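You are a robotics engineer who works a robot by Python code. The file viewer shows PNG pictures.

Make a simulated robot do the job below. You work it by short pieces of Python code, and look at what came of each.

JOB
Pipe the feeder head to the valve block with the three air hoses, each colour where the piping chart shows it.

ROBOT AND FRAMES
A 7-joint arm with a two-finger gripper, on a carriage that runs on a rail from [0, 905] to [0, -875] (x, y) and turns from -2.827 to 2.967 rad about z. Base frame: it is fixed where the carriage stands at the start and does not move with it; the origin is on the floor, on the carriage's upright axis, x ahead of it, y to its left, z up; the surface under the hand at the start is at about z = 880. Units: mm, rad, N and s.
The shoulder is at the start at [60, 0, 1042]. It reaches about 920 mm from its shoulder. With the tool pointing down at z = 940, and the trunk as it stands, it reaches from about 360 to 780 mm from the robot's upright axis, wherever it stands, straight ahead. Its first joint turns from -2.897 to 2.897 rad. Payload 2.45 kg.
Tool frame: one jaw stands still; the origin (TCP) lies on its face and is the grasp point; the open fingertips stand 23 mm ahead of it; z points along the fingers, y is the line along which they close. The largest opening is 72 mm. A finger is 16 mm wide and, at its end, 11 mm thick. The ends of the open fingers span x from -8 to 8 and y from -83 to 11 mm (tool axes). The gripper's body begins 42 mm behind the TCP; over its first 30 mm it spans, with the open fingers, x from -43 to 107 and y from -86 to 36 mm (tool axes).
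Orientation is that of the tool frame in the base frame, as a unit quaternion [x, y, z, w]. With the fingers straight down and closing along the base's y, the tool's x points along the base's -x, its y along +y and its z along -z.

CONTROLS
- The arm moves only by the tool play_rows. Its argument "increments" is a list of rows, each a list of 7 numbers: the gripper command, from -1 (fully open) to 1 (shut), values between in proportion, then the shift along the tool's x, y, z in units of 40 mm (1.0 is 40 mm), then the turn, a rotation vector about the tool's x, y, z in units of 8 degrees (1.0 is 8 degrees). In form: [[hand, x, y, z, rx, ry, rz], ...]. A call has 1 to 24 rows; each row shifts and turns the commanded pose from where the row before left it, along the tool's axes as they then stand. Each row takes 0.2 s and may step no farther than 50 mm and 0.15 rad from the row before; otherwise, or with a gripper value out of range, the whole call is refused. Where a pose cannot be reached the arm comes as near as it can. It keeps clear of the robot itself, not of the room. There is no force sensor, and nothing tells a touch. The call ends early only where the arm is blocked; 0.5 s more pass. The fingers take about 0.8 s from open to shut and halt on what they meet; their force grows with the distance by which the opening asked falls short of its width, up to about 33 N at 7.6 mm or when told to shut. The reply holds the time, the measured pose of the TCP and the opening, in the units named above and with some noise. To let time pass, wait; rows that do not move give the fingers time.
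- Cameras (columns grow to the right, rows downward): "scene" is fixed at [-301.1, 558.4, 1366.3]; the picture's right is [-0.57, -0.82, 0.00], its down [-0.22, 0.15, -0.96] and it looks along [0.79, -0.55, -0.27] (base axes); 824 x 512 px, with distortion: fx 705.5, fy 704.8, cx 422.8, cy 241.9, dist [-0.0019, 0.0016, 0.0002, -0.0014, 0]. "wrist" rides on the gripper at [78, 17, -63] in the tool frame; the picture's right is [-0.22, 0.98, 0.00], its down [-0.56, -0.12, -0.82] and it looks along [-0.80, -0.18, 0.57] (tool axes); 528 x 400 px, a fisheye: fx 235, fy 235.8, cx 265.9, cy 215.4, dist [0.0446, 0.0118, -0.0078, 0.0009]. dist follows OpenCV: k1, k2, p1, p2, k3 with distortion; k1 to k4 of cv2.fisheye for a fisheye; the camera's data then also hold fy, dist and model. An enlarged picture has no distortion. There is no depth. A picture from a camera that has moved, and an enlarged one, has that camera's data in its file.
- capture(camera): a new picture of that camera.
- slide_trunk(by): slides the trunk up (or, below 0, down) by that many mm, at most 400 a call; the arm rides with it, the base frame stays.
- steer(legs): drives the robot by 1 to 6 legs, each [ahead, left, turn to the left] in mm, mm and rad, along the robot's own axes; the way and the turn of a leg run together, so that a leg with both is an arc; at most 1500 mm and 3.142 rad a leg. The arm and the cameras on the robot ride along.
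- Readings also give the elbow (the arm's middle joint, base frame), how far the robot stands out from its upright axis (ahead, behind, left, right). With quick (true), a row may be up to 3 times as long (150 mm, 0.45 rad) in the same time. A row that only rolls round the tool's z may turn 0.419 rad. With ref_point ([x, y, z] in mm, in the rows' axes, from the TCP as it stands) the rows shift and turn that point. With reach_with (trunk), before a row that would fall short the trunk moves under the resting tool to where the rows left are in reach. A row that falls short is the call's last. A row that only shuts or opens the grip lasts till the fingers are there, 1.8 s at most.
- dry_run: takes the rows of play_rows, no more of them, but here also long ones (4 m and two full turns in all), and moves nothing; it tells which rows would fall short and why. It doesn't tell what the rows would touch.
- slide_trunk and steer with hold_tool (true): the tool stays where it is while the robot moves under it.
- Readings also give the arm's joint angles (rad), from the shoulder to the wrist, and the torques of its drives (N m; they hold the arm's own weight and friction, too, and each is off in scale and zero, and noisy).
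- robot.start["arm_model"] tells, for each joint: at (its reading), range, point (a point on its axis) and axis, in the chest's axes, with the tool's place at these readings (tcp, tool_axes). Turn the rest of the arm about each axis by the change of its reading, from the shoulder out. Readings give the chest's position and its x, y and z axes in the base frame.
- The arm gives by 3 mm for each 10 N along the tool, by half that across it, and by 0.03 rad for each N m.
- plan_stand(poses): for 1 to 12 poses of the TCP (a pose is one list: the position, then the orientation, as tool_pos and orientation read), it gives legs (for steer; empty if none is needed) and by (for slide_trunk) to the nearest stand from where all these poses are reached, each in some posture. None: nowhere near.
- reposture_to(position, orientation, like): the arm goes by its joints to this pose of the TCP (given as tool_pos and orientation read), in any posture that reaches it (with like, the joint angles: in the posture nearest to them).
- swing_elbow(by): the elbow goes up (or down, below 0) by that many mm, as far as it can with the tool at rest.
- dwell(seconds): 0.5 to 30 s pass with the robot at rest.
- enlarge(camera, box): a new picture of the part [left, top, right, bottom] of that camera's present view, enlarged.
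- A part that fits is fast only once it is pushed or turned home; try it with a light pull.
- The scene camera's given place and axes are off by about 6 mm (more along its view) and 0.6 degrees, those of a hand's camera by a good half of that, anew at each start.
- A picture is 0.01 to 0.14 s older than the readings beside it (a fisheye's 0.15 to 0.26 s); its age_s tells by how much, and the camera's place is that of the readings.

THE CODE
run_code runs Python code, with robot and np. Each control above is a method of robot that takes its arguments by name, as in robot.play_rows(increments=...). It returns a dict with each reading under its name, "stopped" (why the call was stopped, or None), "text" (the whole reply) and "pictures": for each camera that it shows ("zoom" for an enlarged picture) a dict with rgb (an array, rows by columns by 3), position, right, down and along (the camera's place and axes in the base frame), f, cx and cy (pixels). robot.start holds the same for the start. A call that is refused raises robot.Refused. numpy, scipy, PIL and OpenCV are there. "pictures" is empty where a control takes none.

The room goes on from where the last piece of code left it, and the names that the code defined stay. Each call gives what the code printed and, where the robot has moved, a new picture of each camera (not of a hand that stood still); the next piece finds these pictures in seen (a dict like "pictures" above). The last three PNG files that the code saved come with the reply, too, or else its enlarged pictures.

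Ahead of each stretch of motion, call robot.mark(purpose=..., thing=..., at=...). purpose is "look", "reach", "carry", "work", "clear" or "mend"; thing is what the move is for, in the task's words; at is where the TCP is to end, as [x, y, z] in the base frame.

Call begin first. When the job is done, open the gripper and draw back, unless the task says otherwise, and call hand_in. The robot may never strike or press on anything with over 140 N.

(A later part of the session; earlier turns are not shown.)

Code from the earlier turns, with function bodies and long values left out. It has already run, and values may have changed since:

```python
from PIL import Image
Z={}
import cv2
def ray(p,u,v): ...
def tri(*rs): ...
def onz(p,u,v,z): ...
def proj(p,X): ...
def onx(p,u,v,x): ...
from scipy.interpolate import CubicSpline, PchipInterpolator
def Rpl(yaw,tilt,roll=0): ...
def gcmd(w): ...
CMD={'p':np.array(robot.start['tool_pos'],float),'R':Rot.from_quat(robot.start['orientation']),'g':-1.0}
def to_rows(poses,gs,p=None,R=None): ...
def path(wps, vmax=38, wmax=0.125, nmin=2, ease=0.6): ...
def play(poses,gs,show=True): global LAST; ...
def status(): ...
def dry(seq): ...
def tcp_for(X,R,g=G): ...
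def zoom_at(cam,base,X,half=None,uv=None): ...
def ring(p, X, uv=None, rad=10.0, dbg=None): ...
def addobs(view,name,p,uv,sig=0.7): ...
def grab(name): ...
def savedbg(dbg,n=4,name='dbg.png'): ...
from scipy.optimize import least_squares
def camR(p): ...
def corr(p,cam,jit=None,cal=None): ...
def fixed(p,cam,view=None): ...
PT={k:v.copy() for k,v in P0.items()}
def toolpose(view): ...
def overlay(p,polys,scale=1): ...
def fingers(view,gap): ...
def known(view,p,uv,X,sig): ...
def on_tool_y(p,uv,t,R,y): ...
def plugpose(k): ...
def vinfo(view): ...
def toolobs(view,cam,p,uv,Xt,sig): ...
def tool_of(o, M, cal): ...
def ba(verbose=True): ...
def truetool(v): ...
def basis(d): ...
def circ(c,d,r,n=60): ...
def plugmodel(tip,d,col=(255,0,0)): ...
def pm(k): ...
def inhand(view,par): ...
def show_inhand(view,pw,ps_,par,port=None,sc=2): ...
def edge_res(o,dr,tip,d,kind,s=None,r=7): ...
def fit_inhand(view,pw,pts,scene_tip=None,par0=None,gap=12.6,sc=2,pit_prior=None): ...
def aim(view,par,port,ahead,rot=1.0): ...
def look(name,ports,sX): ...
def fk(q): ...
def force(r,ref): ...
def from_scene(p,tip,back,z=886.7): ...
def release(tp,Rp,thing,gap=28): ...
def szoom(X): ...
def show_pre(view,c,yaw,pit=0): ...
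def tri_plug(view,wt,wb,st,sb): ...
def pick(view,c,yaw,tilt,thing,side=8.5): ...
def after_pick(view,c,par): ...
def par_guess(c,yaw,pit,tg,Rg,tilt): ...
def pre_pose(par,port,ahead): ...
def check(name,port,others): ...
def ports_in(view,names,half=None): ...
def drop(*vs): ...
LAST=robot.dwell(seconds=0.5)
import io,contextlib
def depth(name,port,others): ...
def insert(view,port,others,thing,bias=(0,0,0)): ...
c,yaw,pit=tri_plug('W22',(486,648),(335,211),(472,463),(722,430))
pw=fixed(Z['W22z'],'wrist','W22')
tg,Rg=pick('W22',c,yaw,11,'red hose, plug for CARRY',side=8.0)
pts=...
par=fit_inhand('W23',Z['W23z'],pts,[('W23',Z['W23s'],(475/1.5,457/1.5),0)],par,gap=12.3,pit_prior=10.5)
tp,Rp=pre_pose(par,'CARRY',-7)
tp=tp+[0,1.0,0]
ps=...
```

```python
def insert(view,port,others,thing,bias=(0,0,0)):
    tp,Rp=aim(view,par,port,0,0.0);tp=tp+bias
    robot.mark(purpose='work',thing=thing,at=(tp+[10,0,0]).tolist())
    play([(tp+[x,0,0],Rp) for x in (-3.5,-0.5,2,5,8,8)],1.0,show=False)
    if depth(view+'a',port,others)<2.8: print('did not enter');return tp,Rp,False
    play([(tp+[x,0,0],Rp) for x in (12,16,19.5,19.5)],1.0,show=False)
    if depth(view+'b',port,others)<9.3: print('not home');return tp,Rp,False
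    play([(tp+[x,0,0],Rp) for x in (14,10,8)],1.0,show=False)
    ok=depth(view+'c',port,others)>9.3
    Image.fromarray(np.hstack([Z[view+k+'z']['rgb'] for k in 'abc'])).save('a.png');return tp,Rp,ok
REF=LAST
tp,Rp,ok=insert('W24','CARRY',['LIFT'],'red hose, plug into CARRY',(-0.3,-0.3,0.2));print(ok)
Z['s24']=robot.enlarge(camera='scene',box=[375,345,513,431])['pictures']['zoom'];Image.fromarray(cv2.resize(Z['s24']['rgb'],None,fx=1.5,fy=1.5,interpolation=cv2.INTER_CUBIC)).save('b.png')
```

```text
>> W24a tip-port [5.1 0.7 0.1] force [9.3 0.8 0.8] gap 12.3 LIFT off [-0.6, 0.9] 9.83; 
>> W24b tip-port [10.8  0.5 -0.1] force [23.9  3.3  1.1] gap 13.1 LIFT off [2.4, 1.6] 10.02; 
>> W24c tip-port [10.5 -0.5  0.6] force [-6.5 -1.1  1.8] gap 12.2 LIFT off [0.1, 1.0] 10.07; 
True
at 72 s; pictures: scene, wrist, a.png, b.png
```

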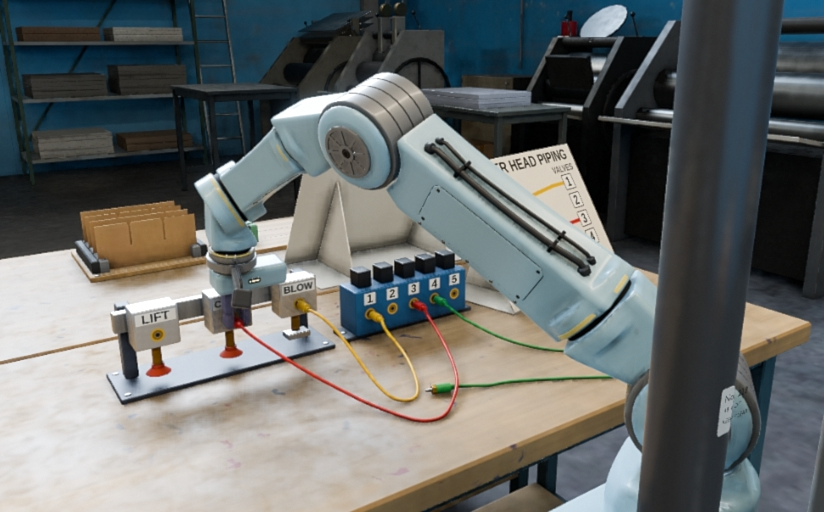

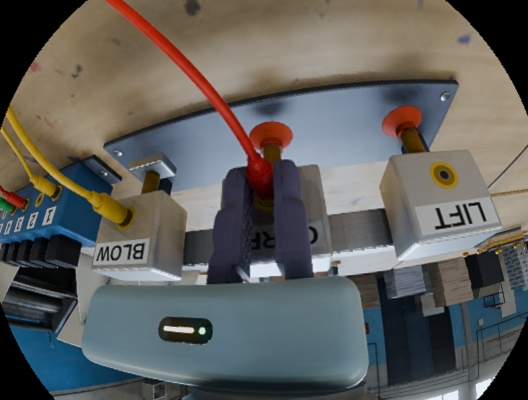

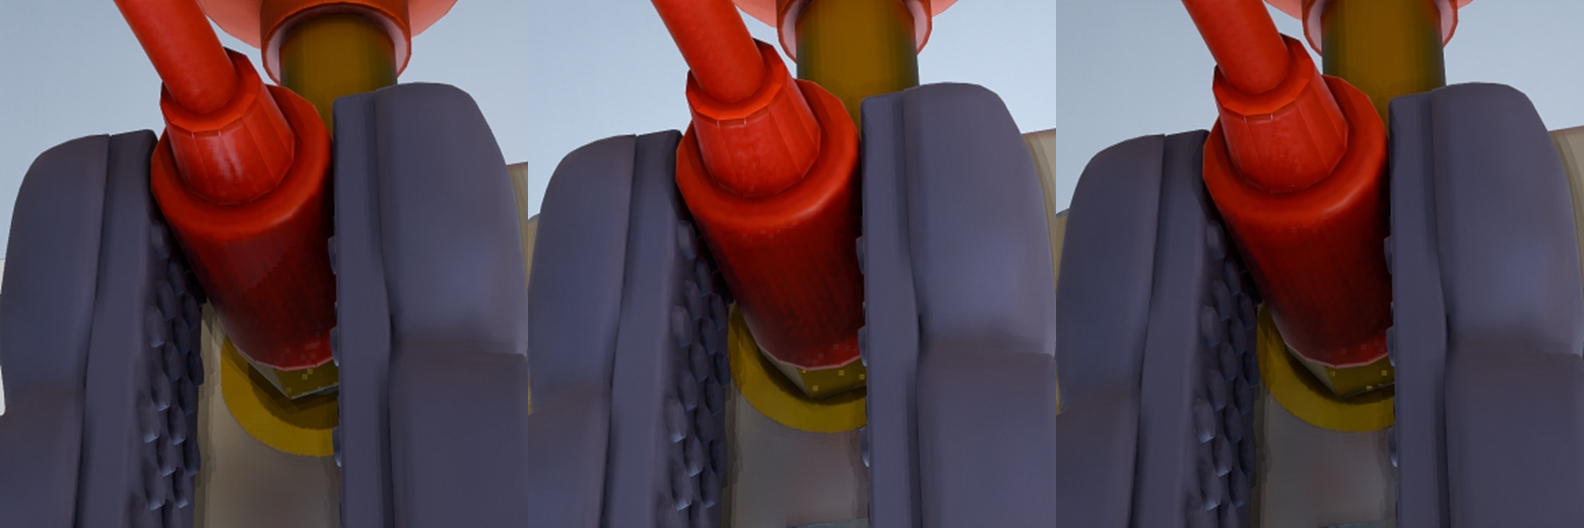

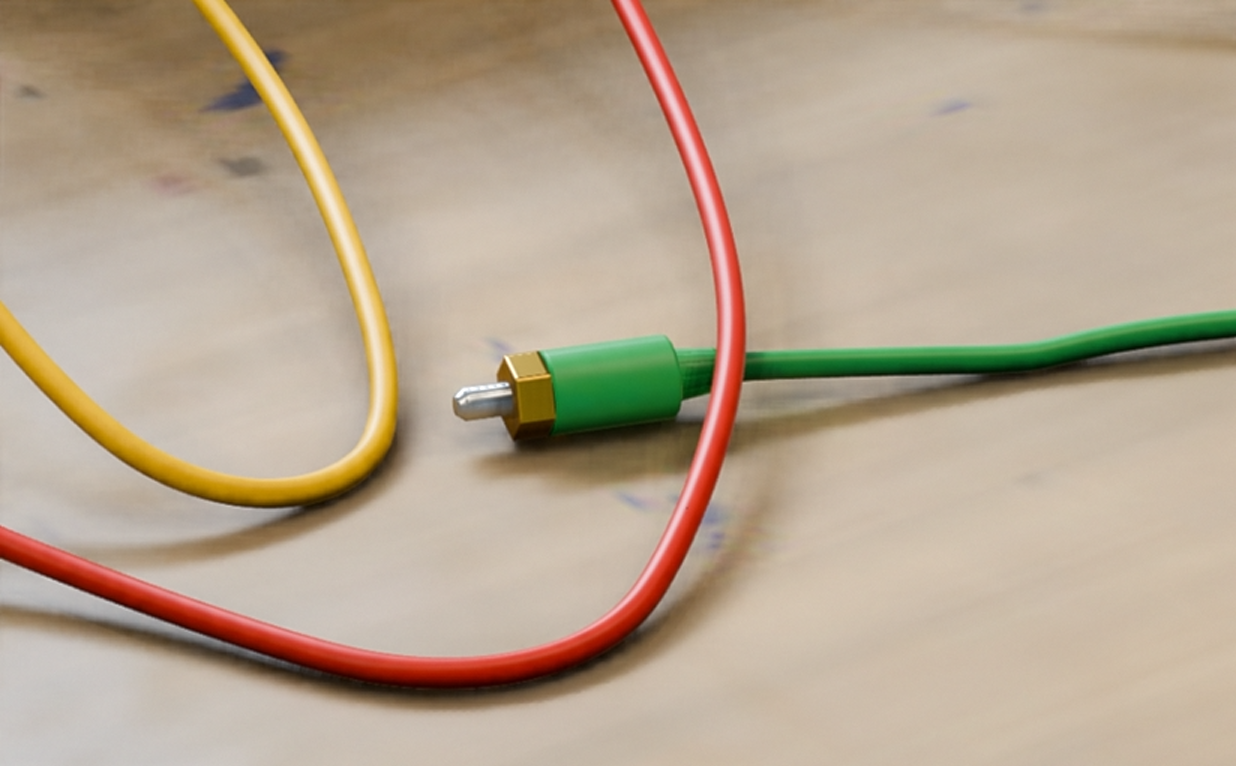

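```python
c,yaw=from_scene(Z['s24'],(456/1.5,404/1.5),(723/1.5,370/1.5),887);print(c,yaw)
Rg=Rpl(yaw,11);tg=tcp_for(c,Rg,[0,-9,18.2]);fw=np.array([np.cos(np.radians(yaw)),np.sin(np.radians(yaw)),0])
home=release(tp+[.5,0,0],Rp,'red hose, plug in CARRY',gap=27)
robot.mark(purpose='reach',thing='green hose, plug for LIFT',at=tg.tolist())
ps=path([(np.array([550,125,1015.]),Rpl(28,11)),(tg-33*fw+[0,0,46],Rg)],vmax=36)
r=play(ps+[ps[-1]]*2,gcmd(27));print(len(ps))
grab('W25');ports_in('W25',['v2']);ba(False)
Z['W25z']=robot.enlarge(camera='wrist',box=[210,85,330,205])['pictures']['zoom'];Z['W25s']=szoom(c+[0,0,10])
Image.fromarray(overlay(fixed(Z['W25z'],'wrist','W25'),plugmodel(c+27*fw,fw),1.5)).save('a.png')
Image.fromarray(overlay(fixed(Z['W25s'],'scene'),[(c+27*fw,(255,0,0))],1.5)).save('b.png')
```

```text
tip [462.5  33.5 887. ] back [447.   -9.5 887. ] len 45.7
[453.3   8.  887. ] 70.22158028487529
t 76.4 pos [432.6, -24.8, 950.9] err [ 0.1 -1.5  0. ] roterr mrad [ 2.1 -0.1  1.2] gap 27.5 
 q [0.215, 0.386, 0.068, 2.3, 0.257, 0.52, -1.862] tq [-0.88, -13.16, -1.09, -5.93, -0.21, 0.18, 0.1] elbow [241.7, -37.3, 1404.8] chest [-0.3, -0.3, 1042.4]
12
W25 cam in tool [ 77.4  17.6 -62.3] [-799.2 -178.8  574. ] [-218.4  975.9   -0.1]
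v2 off [-2.0, -1.8] 10.09; 
cost 85.3 n 136 scene [-2.3 -5.5 -3.8 -1.  -7.9  1.1] wrist [ -4.5  -0.7 -10.6   1.2  -0.5  -3. ] sd [0.3 0.4 0.4 1.5 1.5 1. ]
bad []
BLOW [685.1 125.3 972.6] [0.5 0.4 0.4]
LIFT [685.1 345.2 972.6] [0.7 0.6 0.4]
v1 [685.1  -4.7 925.6] [0.4 0.3 0.4]
v5 [ 684.8 -184.8  925.6] [0.4 0.3 0.4]
W24c [-0.1 -0.4 -0.   1.  -0.1 -0.9] true tool - cmd [ 2.2 -1.7  0.3] [-2.1 -2.9  3.7]
W25 [ 0.2  0.5  0.2 -1.7  1.8 -2. ] true tool - cmd [ 0.2 -0.3  0.2] [ 3.5 -2.3  2.9]
at 76 s; pictures: scene, wrist, a.png, b.png
```

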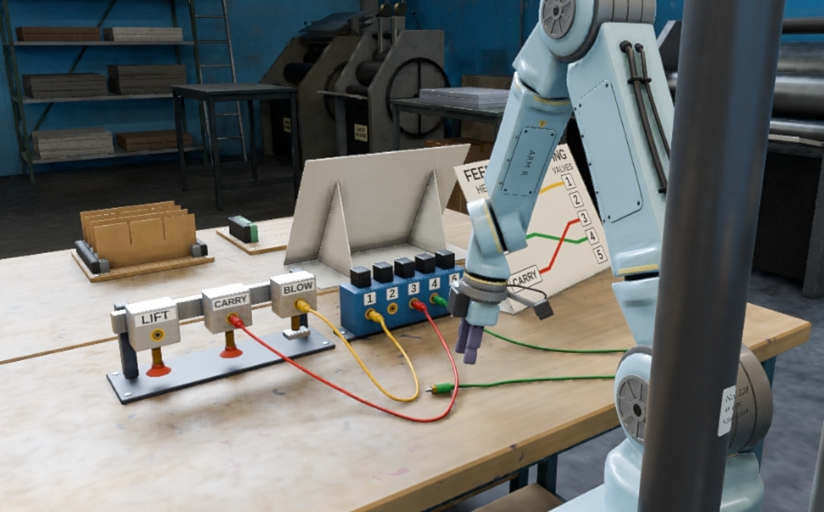

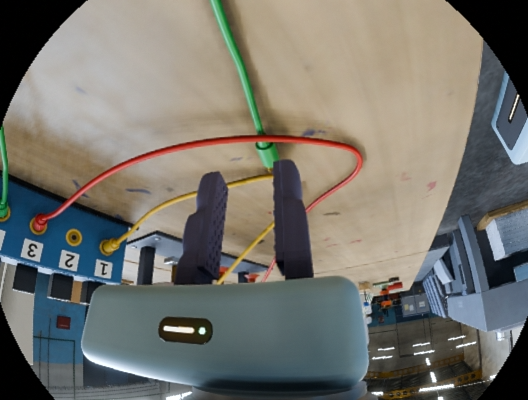

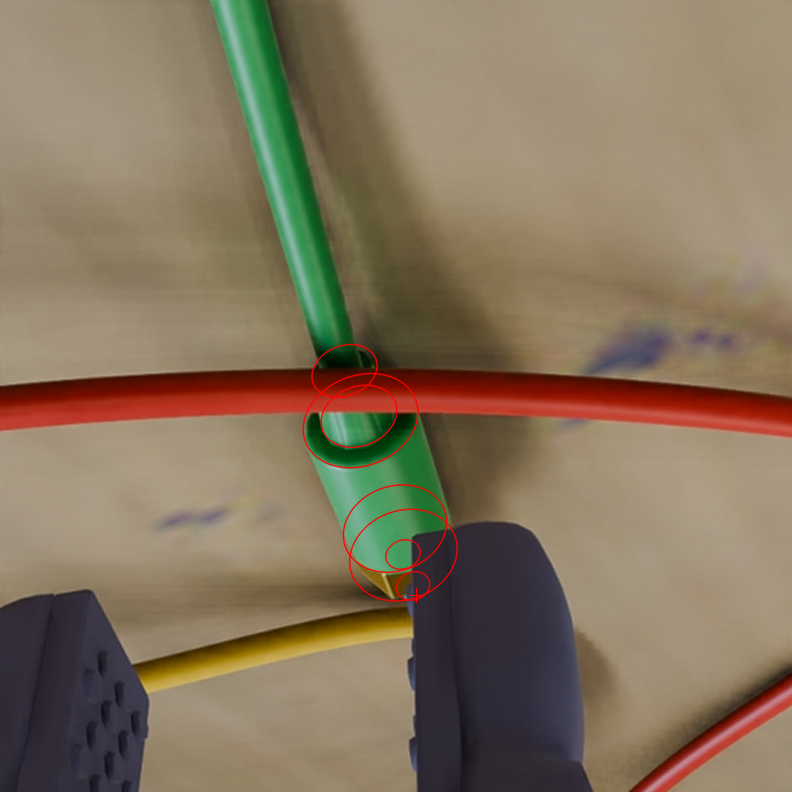

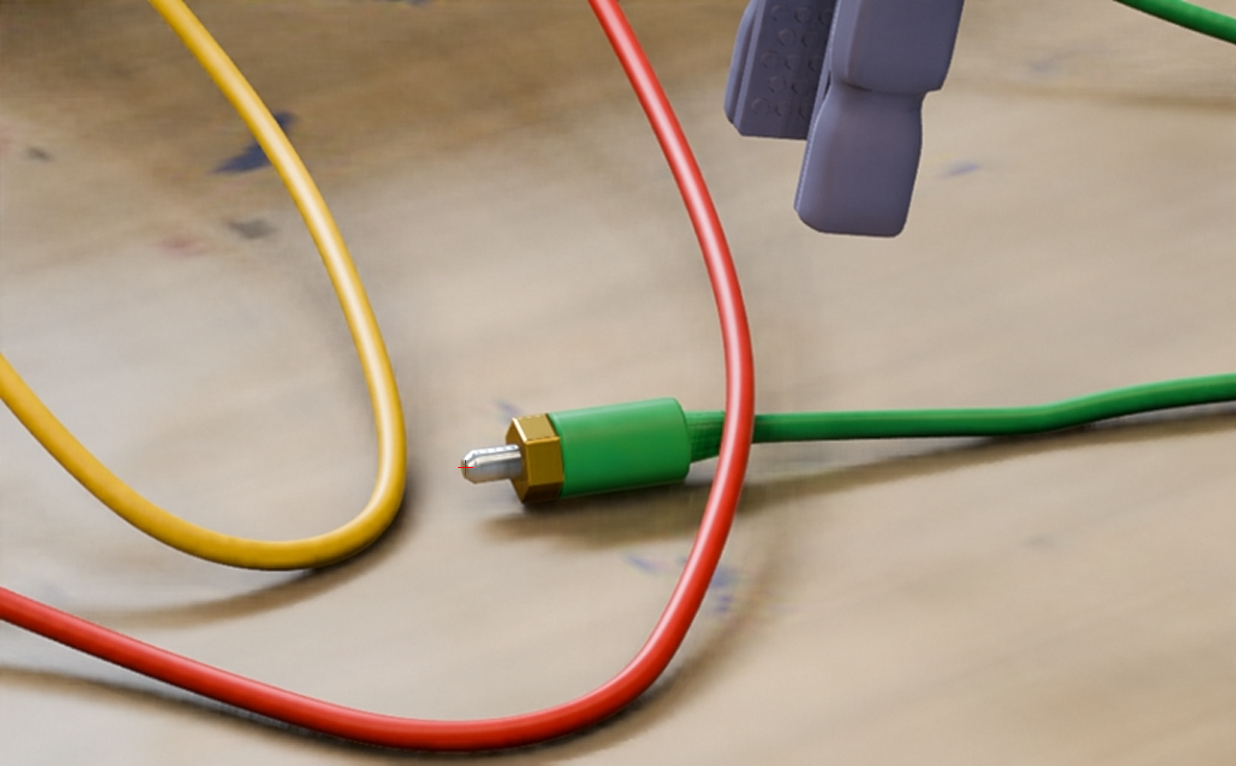

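```python
pw=fixed(Z['W25z'],'wrist','W25');fs=fixed(Z['W25s'],'scene')
red_s=np.array([(603,0),(665,120),(712,230),(738,330),(741,400),(735,460),(716,540),(680,620),(640,680),(560,722)],float)
t_=np.linspace(0,len(red_s)-1,400);red_d=CubicSpline(np.arange(len(red_s)),red_s)(t_)/1.5
lf=np.cross([0,0,1],fw)
for uv in [(10,406),(130,398),(250,392),(360,390),(480,392),(620,399),(780,415)]:
    rw=ray(pw,uv[0]/1.5,uv[1]/1.5);best=min((tri(rw,ray(fs,*q)) for q in red_d),key=lambda a:a[1][0]);X=best[0]
    print('along',round((X-c)@fw,1),'left',round((X-c)@lf,1),'z',round(X[2],1),np.round(best[1],2))
for uv in [(240,10),(275,150),(305,260),(330,340)]:
    X=onz(pw,uv[0]/1.5,uv[1]/1.5,886.5);print('green',round((X-c)@fw,1),round((X-c)@lf,1))
X=onz(fs,392/1.5,450/1.5,884);print('yellow',(X-c)@fw,(X-c)@lf)
```

```text
along -29.5 left -35.1 z 893.9 [0.1 0.1]
along -26.7 left -22.3 z 893.1 [0.1 0.1]
along -23.3 left -9.7 z 892.2 [0. 0.]
along -19.5 left 1.9 z 891.2 [0. 0.]
along -14.6 left 14.9 z 890.2 [0. 0.]
along -7.7 left 30.5 z 888.7 [0. 0.]
along 3.9 left 49.8 z 885.3 [0. 0.]
green -61.5 0.8
green -47.6 0.0
green -34.3 -0.5
green -22.9 -0.5
yellow 35.643565075898174 -14.15225566321251
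at 76 s; pictures: none, as the robot has not moved
```

```python
c2=c+0.3*lf+1.5*fw
Rg=Rpl(yaw,11);zt=880.8+23*np.cos(np.radians(11))+8*np.sin(np.radians(11))
tg=tcp_for(c2,Rg,[0,-8.3,(zt-887)/np.cos(np.radians(11))]);print(tg)
robot.mark(purpose='reach',thing='green hose, plug for LIFT',at=tg.tolist())
ps=path([(tg-8*fw+[0,0,32],Rg),(tg+[0,0,16],Rg),(tg,Rg)],vmax=13)
play(ps+[ps[-1]],[CMD['g']]*len(ps)+[1.0])
par=par_guess(c,yaw,0,tg,Rg,11);par[1]=-6;par[2]-=0.5;print(par)
after_pick('W26',c,par)
```

```text
[444.5   9.1 904.9]
t 78.5 pos [444.7, 9.9, 906.0] err [0.2 0.8 1.1] roterr mrad [ 3.4 -1.3 -3.3] gap 12.2 
 q [0.164, 0.513, 0.122, 2.299, 0.344, 0.353, -1.784] tq [-0.57, -14.7, -0.32, -4.72, -0.15, 0.11, 0.09] elbow [289.1, -32.9, 1379.1] chest [-0.3, -0.4, 1042.4]
[-25.   -6.   22.6  11.    0.4]
W26 cam in tool [ 79.3  17.7 -62.9] [-798.5 -175.4  575.9] [-215.3  976.5   -1.1]
at 79 s; pictures: scene, wrist, a.png, b.png
```

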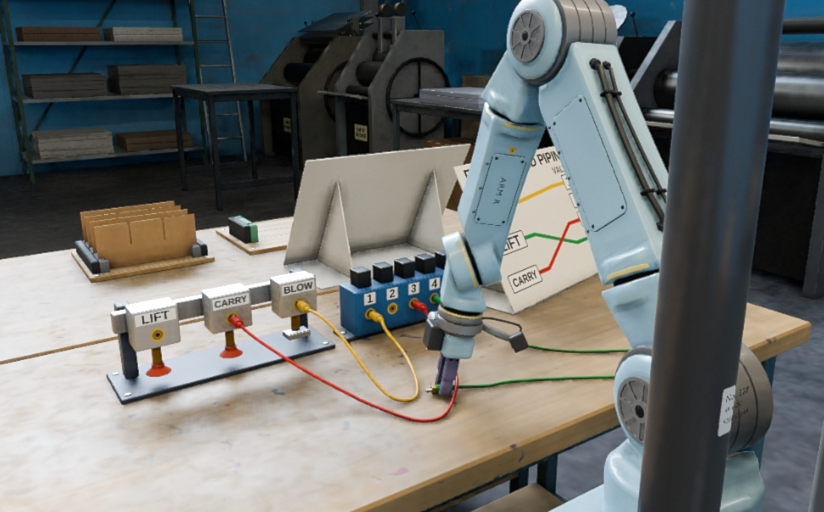

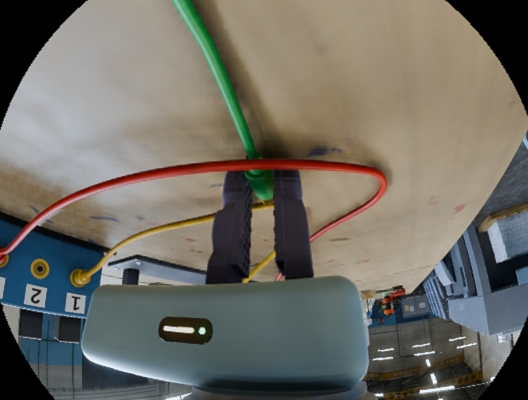

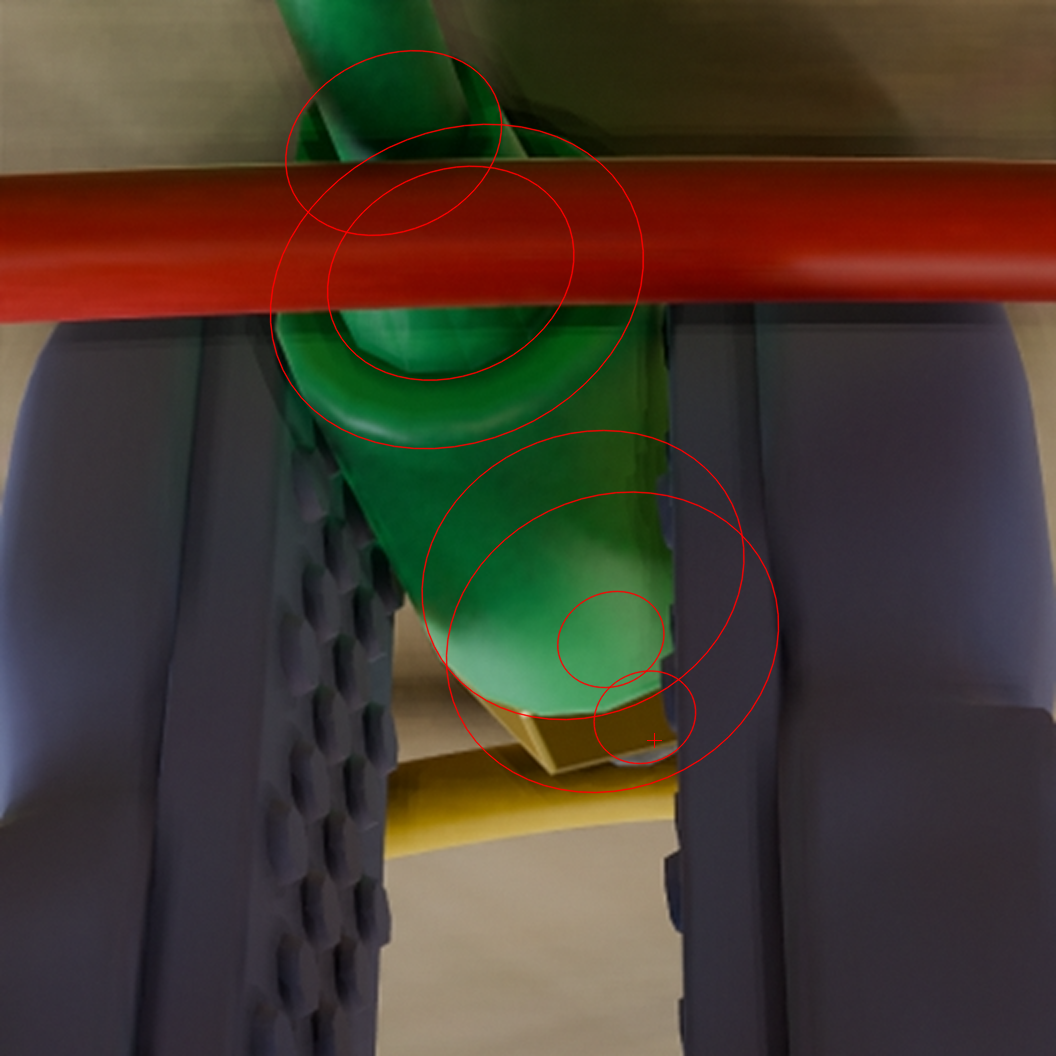

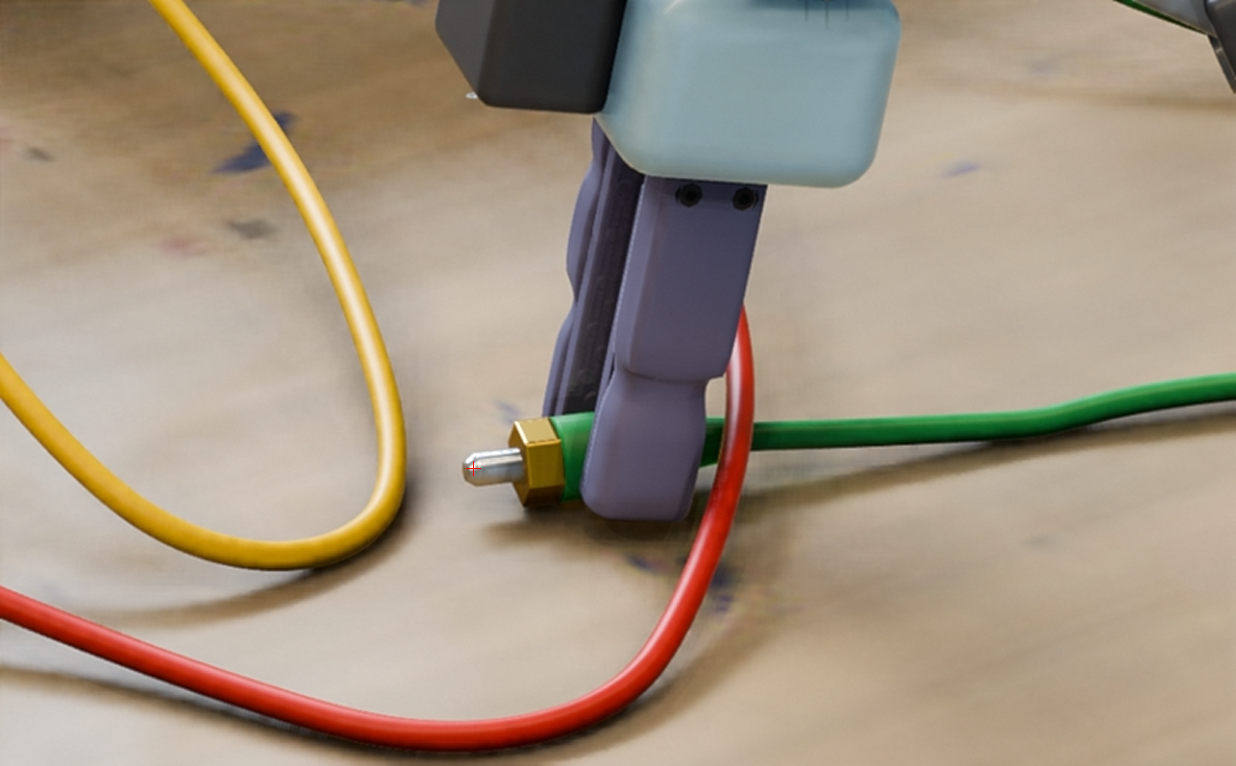

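```python
pts={'side':[(290,375),(335,460),(380,545),(420,617)],'front':[(470,692),(520,712),(590,714),(655,688)],'back':[(585,153),(277,330)],
'boot':[(298,130),(315,102),(470,65),(497,95)],'junc':[(350,335),(390,365),(435,373),(490,360),(540,320)]}
par=fit_inhand('W26',Z['W26z'],pts,[('W26',Z['W26s'],(465/1.5,469/1.5),0)],par,gap=12.2,pit_prior=10.8)
tp,Rp=pre_pose(par,'LIFT',-7);tp=tp+[0.3,1.4,0];print(tp)
robot.mark(purpose='carry',thing='green hose, plug for LIFT',at=(tp+[17,0,0]).tolist())
ps=path([(tg+[1,4,16],Rg),(np.array([460,110,948.]),Rpl(70,11)),(np.array([520,262,985.]),Rpl(45,11)),(tp+[-45,-6,1],Rpl(6,par[3])),(tp,Rp)],vmax=27)
print(len(ps),robot.dry_run(increments=to_rows(ps[:24],[1]*24))['text'])
r=play(ps+[ps[-1]]*2,1.0)
check('W27','LIFT',[])
```

```text
fit [-25.99, -6.6, 23.34, 10.54, -0.28, 6.96, 4.42, 3.57] sd [0.43, 0.2, 0.32, 0.5, 0.29, 0.04, 0.12, 0.1] cost 3.2
[648.6 353.1 990.8]
21 every row is in reach
t 83.3 pos [648.8, 351.2, 991.2] err [ 0.2 -1.9  0.4] roterr mrad [0.9 1.7 7.3] gap 12.2 
 q [-0.817, 0.967, -0.571, 1.063, 0.091, 1.246, -0.04] tq [-0.92, -25.08, -5.12, -8.29, -0.29, -0.1, 0.07] elbow [315.7, 243.0, 1241.7] chest [-0.5, -1.1, 1040.3]
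W27 cam in tool [ 79.2  18.5 -62.8] [-800.3 -177.6  572.9] [-218.5  975.8   -2.8]

cost 85.3 n 136 scene [-2.3 -5.5 -3.8 -1.  -7.9  1.1] wrist [ -4.5  -0.7 -10.6   1.2  -0.5  -3. ] sd [0.3 0.4 0.4 1.5 1.5 1. ]
bad []
BLOW [685.1 125.3 972.6] [0.5 0.4 0.4]
LIFT [685.1 345.2 972.6] [0.7 0.6 0.4]
v1 [685.1  -4.7 925.6] [0.4 0.3 0.4]
v5 [ 684.8 -184.8  925.6] [0.4 0.3 0.4]
W26 [-0.  0.  0. -0.  0. -0.] true tool - cmd [-0.8 -0.2  0.8] [ 2.2 -0.1 -0.6]
W27 [-0.  0. -0.  0. -0. -0.] true tool - cmd [-0.9 -0.8  0.4] [ 3.  -0.8  6.9]
tip-port [-7.5  0.9  0.4] dir [1.0, 0.007, 0.001]
at 83 s; pictures: scene, wrist, a.png
```

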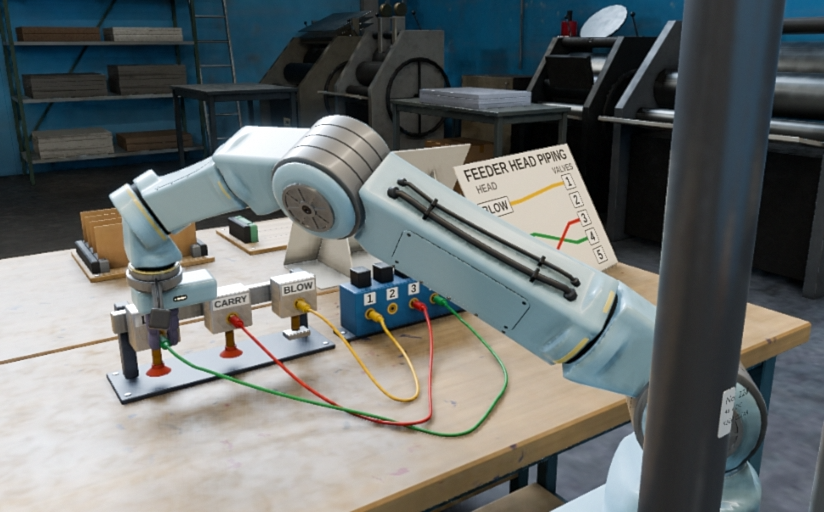

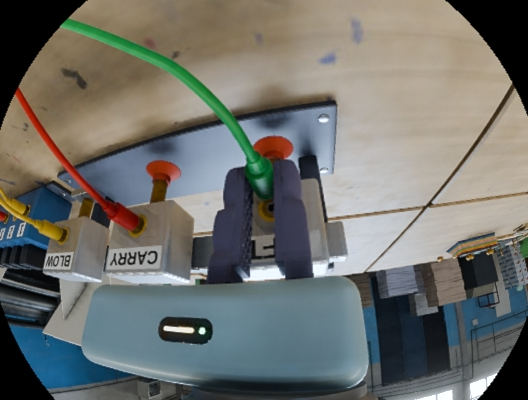

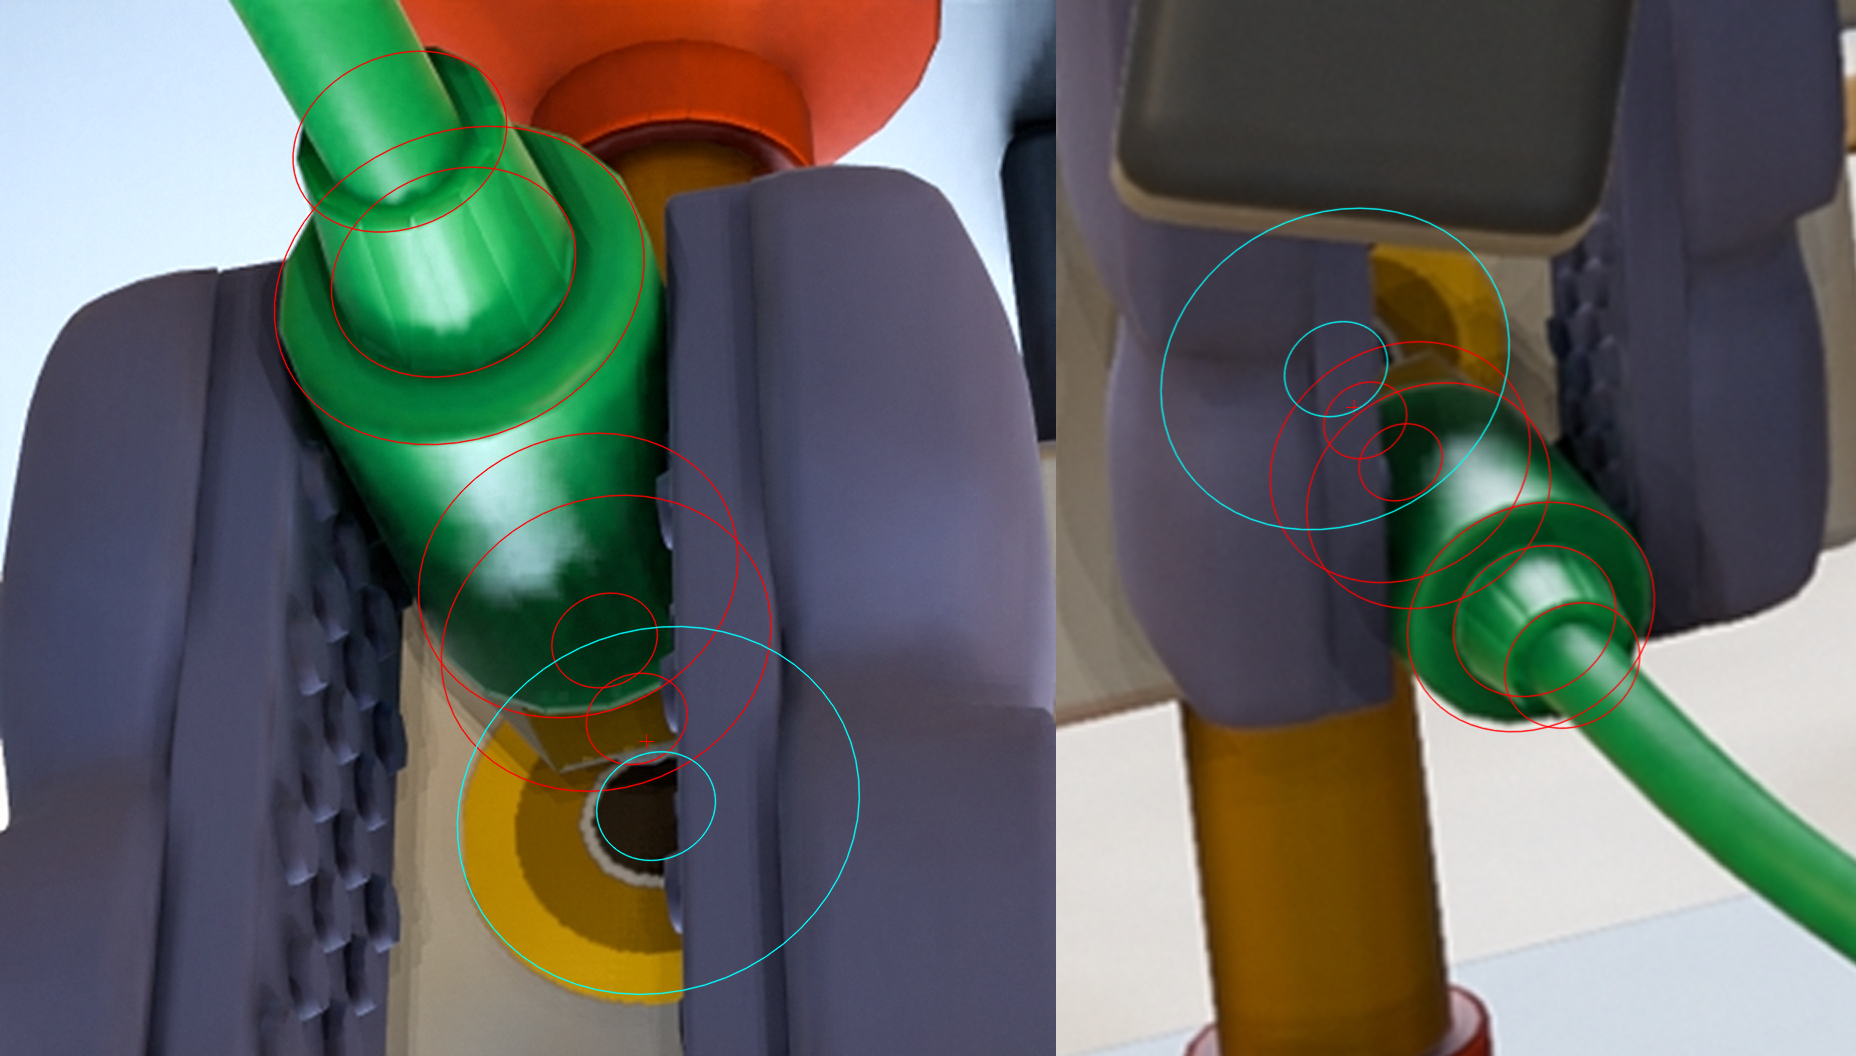

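```python
from scipy.ndimage import map_coordinates,gaussian_filter1d
def arcfit(view,port):
    p=Z[view+'z'];pf=fixed(p,'wrist',view);X=PT[port];im=p['rgb'].astype(np.float32);yel=(im[...,0]+im[...,1])/2-im[...,2];pts=[]
    for a in np.linspace(0,2*np.pi,120,endpoint=False):
        e=np.array([0,np.cos(a),np.sin(a)]);rr=np.linspace(8.4,11.8,86);q=proj(pf,X+rr[:,None]*e)
        if q[:,0].max()>328 or q[:,1].min()<372 or q[:,1].max()>525 or q[:,0].min()<206: continue
        v=gaussian_filter1d(map_coordinates(yel,[q[:,1],q[:,0]],order=1),2);d=np.gradient(v);i=np.argmin(d)
        if 3<i<82 and v[max(i-10,0)]-v[min(i+10,85)]>15: pts.append((X+rr[i]*e)[1:])
    pts=np.array(pts)
    if len(pts)<10: print('arc: too few');return
    s=least_squares(lambda c:(np.linalg.norm(pts-c,axis=1)-10.05)/0.1,X[1:],loss='soft_l1');print('arc',len(pts),np.round(s.x-X[1:],2).tolist(),round(s.cost,1))
    addobs(view,port,p,proj(pf,np.r_[X[0],s.x])[0],1.5)
arcfit('W27','LIFT');ba(False)
tip,d=inhand('W27',par);print('tip-port',tip-PT['LIFT'],np.round(d,3).tolist())
Image.fromarray(show_inhand('W27',Z['W27z'],Z['W27s'],par,'LIFT')).save('a.png')
```

```text
arc 38 [0.14, 0.57] 2.5
cost 85.5 n 137 scene [-2.5 -5.5 -3.9 -1.  -7.8  1.2] wrist [ -4.5  -0.7 -10.6   1.2  -0.6  -2.9] sd [0.3 0.4 0.4 1.5 1.5 0.9]
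bad []
BLOW [685.1 125.3 972.6] [0.5 0.4 0.4]
LIFT [685.2 345.3 972.6] [0.7 0.5 0.4]
v1 [685.1  -4.7 925.6] [0.3 0.3 0.4]
v5 [ 684.8 -184.8  925.6] [0.4 0.3 0.4]
W26 [ 0.  0.  0.  0.  0. -0.] true tool - cmd [-0.8 -0.2  0.8] [ 2.2 -0.1 -0.6]
W27 [-0.1 -0.3 -0.   0.8 -0.2 -0. ] true tool - cmd [-1.1 -0.8  0. ] [3.  0.1 6.8]
tip-port [-7.8  0.8  0. ] [1.0, 0.007, -0.0]
at 83 s; pictures: a.png
```

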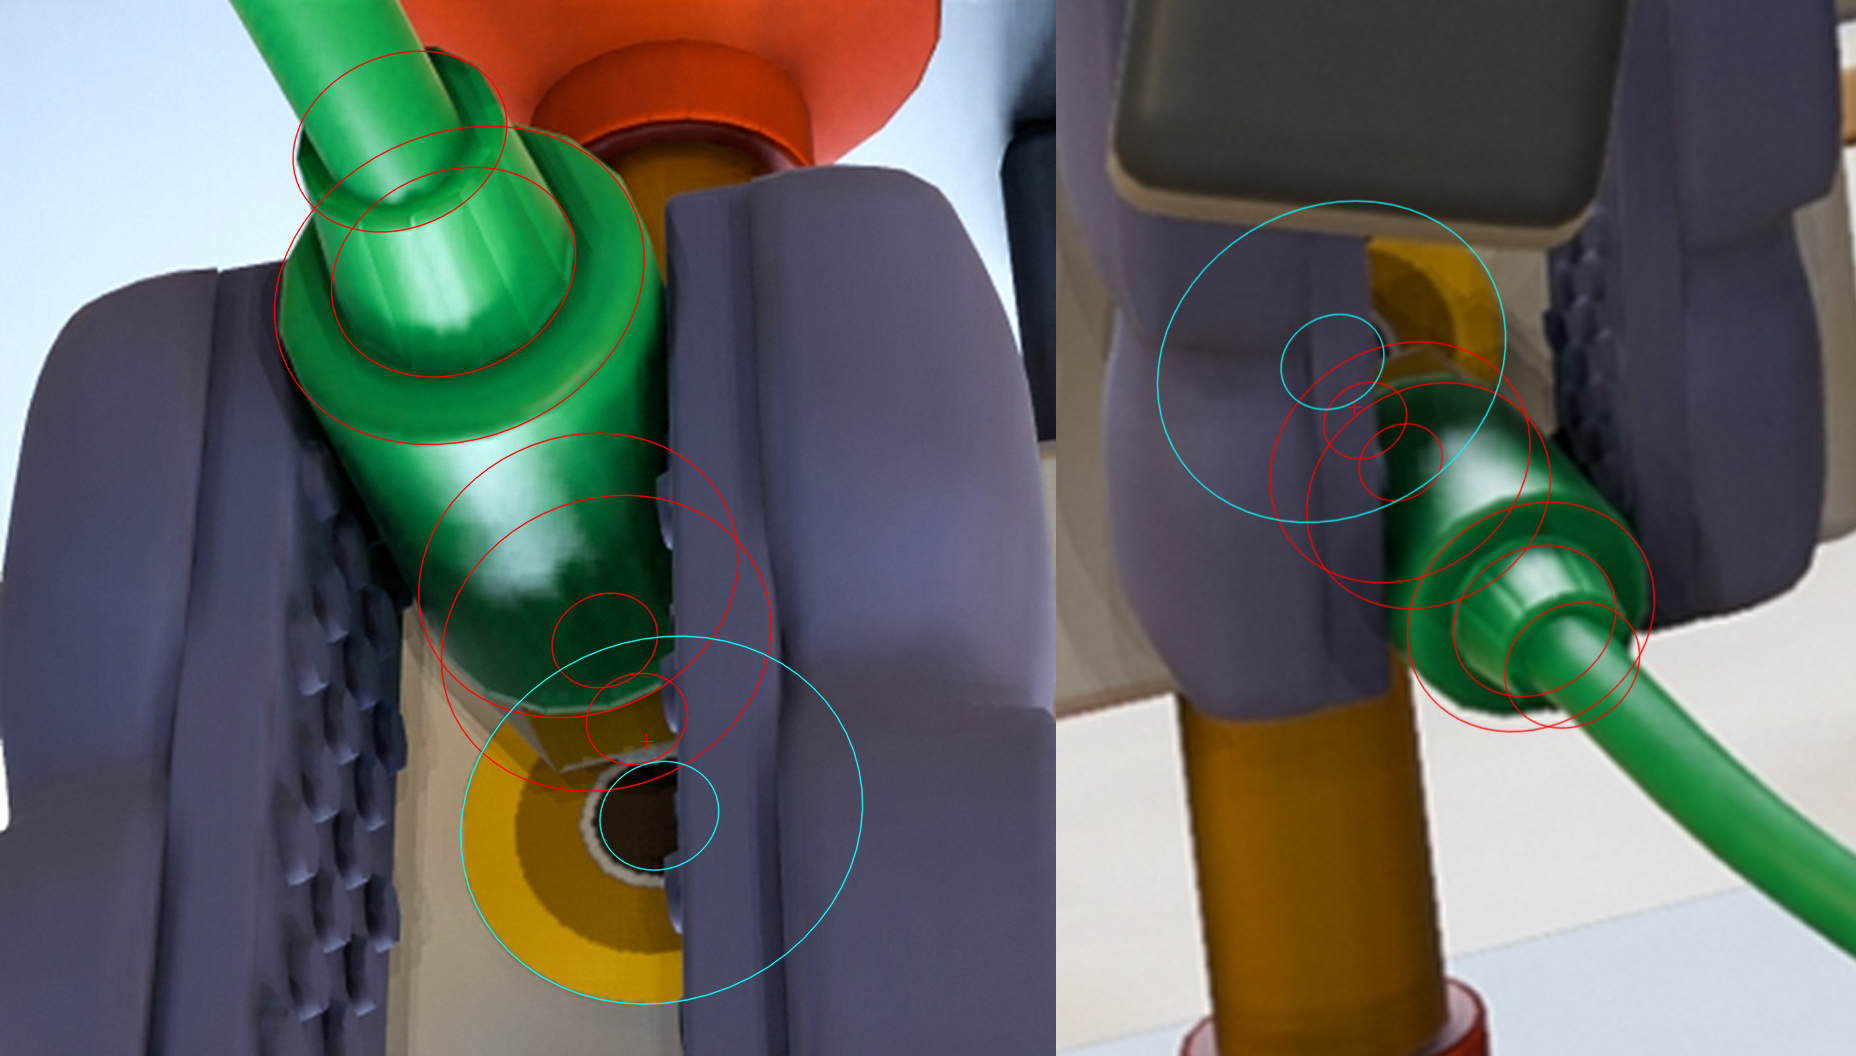

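```python
def depth(name,port,others):
    with contextlib.redirect_stdout(io.StringIO()) as f:
        look(name,others,PT[port])
    tip,d=inhand(name,par);e=tip-PT[port];print('>>',name,'tip-port',e,'force',force(LAST,REF),'gap',LAST['finger_gap'],'read',LAST['tool_pos']);return e[0]+0.7
REF=LAST
tp,Rp,ok=insert('W27','LIFT',[],'green hose, plug into LIFT',(-0.3,0,-0.1));print(ok)
```

```text
>> W27a tip-port [5.7 0.1 1.4] force [8.7 1.7 0.1] gap 12.2 read [660.9, 350.7, 991.9]
>> W27b tip-port [10.8  0.7 -0.5] force [22.6  5.   2.5] gap 12.9 read [667.4, 351.5, 990.7]
>> W27c tip-port [11.2 -0.  -1. ] force [-9.7 -2.7  2.4] gap 12.4 read [666.8, 352.3, 991.3]
True
at 86 s; pictures: scene, wrist, a.png
```

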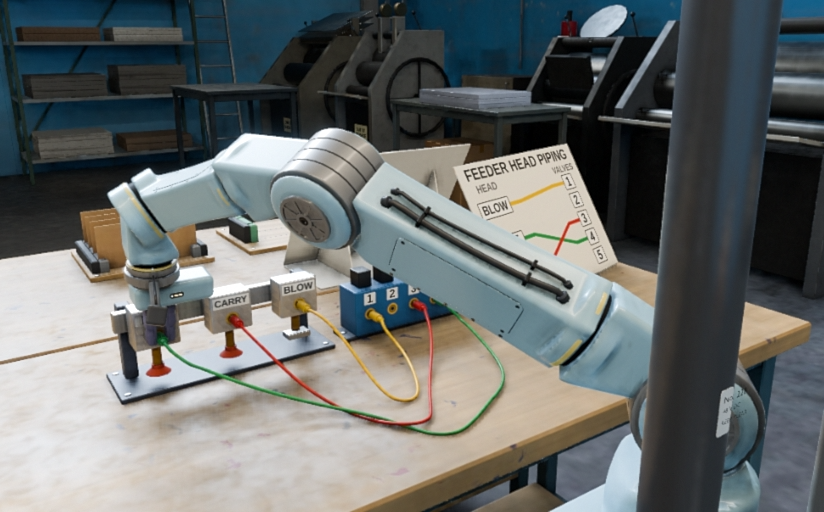

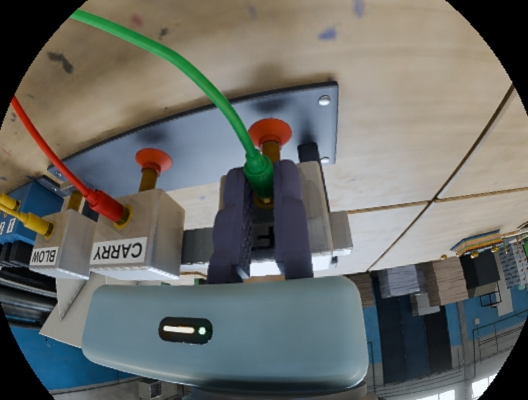

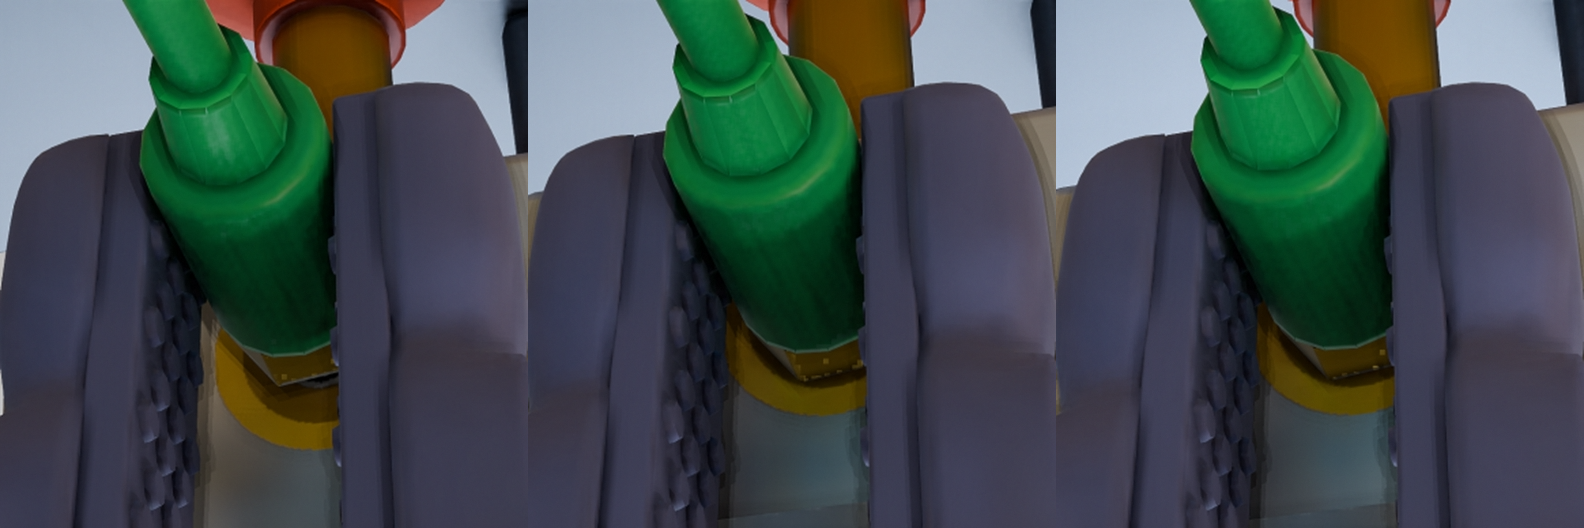

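```python
home=tp+[10.8,0,0];end=np.array([520,300,1130.])
robot.mark(purpose='clear',thing='green hose, plug in LIFT',at=end.tolist())
first=[(home,Rp),(home+[0,1.2,0],Rp),(home+[-1,2.5,3],Rp),(home+[-5,2.5,14],Rp),(home+[-14,2.5,32],Rp)]
keep=(CMD['p'],CMD['R']);CMD['p'],CMD['R']=first[-1];rest=path([(end,Rpl(0,6))],vmax=32,ease=0.3);CMD['p'],CMD['R']=keep
play(first+rest+[rest[-1]]*2,[gcmd(28)]*len(first)+list(np.linspace(gcmd(28),-1,len(rest)+1)[1:])+[-1.0]*2)
ims=[]
for k in ['LIFT','CARRY','BLOW','v1','v3','v4']:
    p=szoom(PT[k]);fs=fixed(p,'scene');tip=PT[k]+[10.5,0,0];d=np.array([1.,0,0])
    A=overlay(fs,[(circ(tip-s*d,d,r_),(0,255,255)) for s,r_ in[(37.3,7),(46,3.6)]],2.5);u,v=proj(fs,PT[k]-[12,0,-8])[0]*2.5
    ims.append(cv2.getRectSubPix(A,(500,520),(float(u),float(v))))
savedbg(ims,3,'a.png')
Image.fromarray(cv2.resize(robot.enlarge(camera='scene',box=[90,180,560,470])['pictures']['zoom']['rgb'],None,fx=1.5,fy=1.5,interpolation=cv2.INTER_CUBIC)).save('b.png')
```

```text
t 89.1 pos [518.0, 300.4, 1130.9] err [-2.   0.4  0.9] roterr mrad [-2.1 -1.3  1.9] gap 72.2 
 q [-1.028, 0.531, -0.667, 1.468, -0.091, 1.368, -0.051] tq [-0.34, -17.13, -4.19, -9.22, -0.43, 0.16, 0.03] elbow [203.1, 185.9, 1377.3] chest [0.6, -0.3, 1043.0]
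at 89 s; pictures: scene, wrist, a.png, b.png
```

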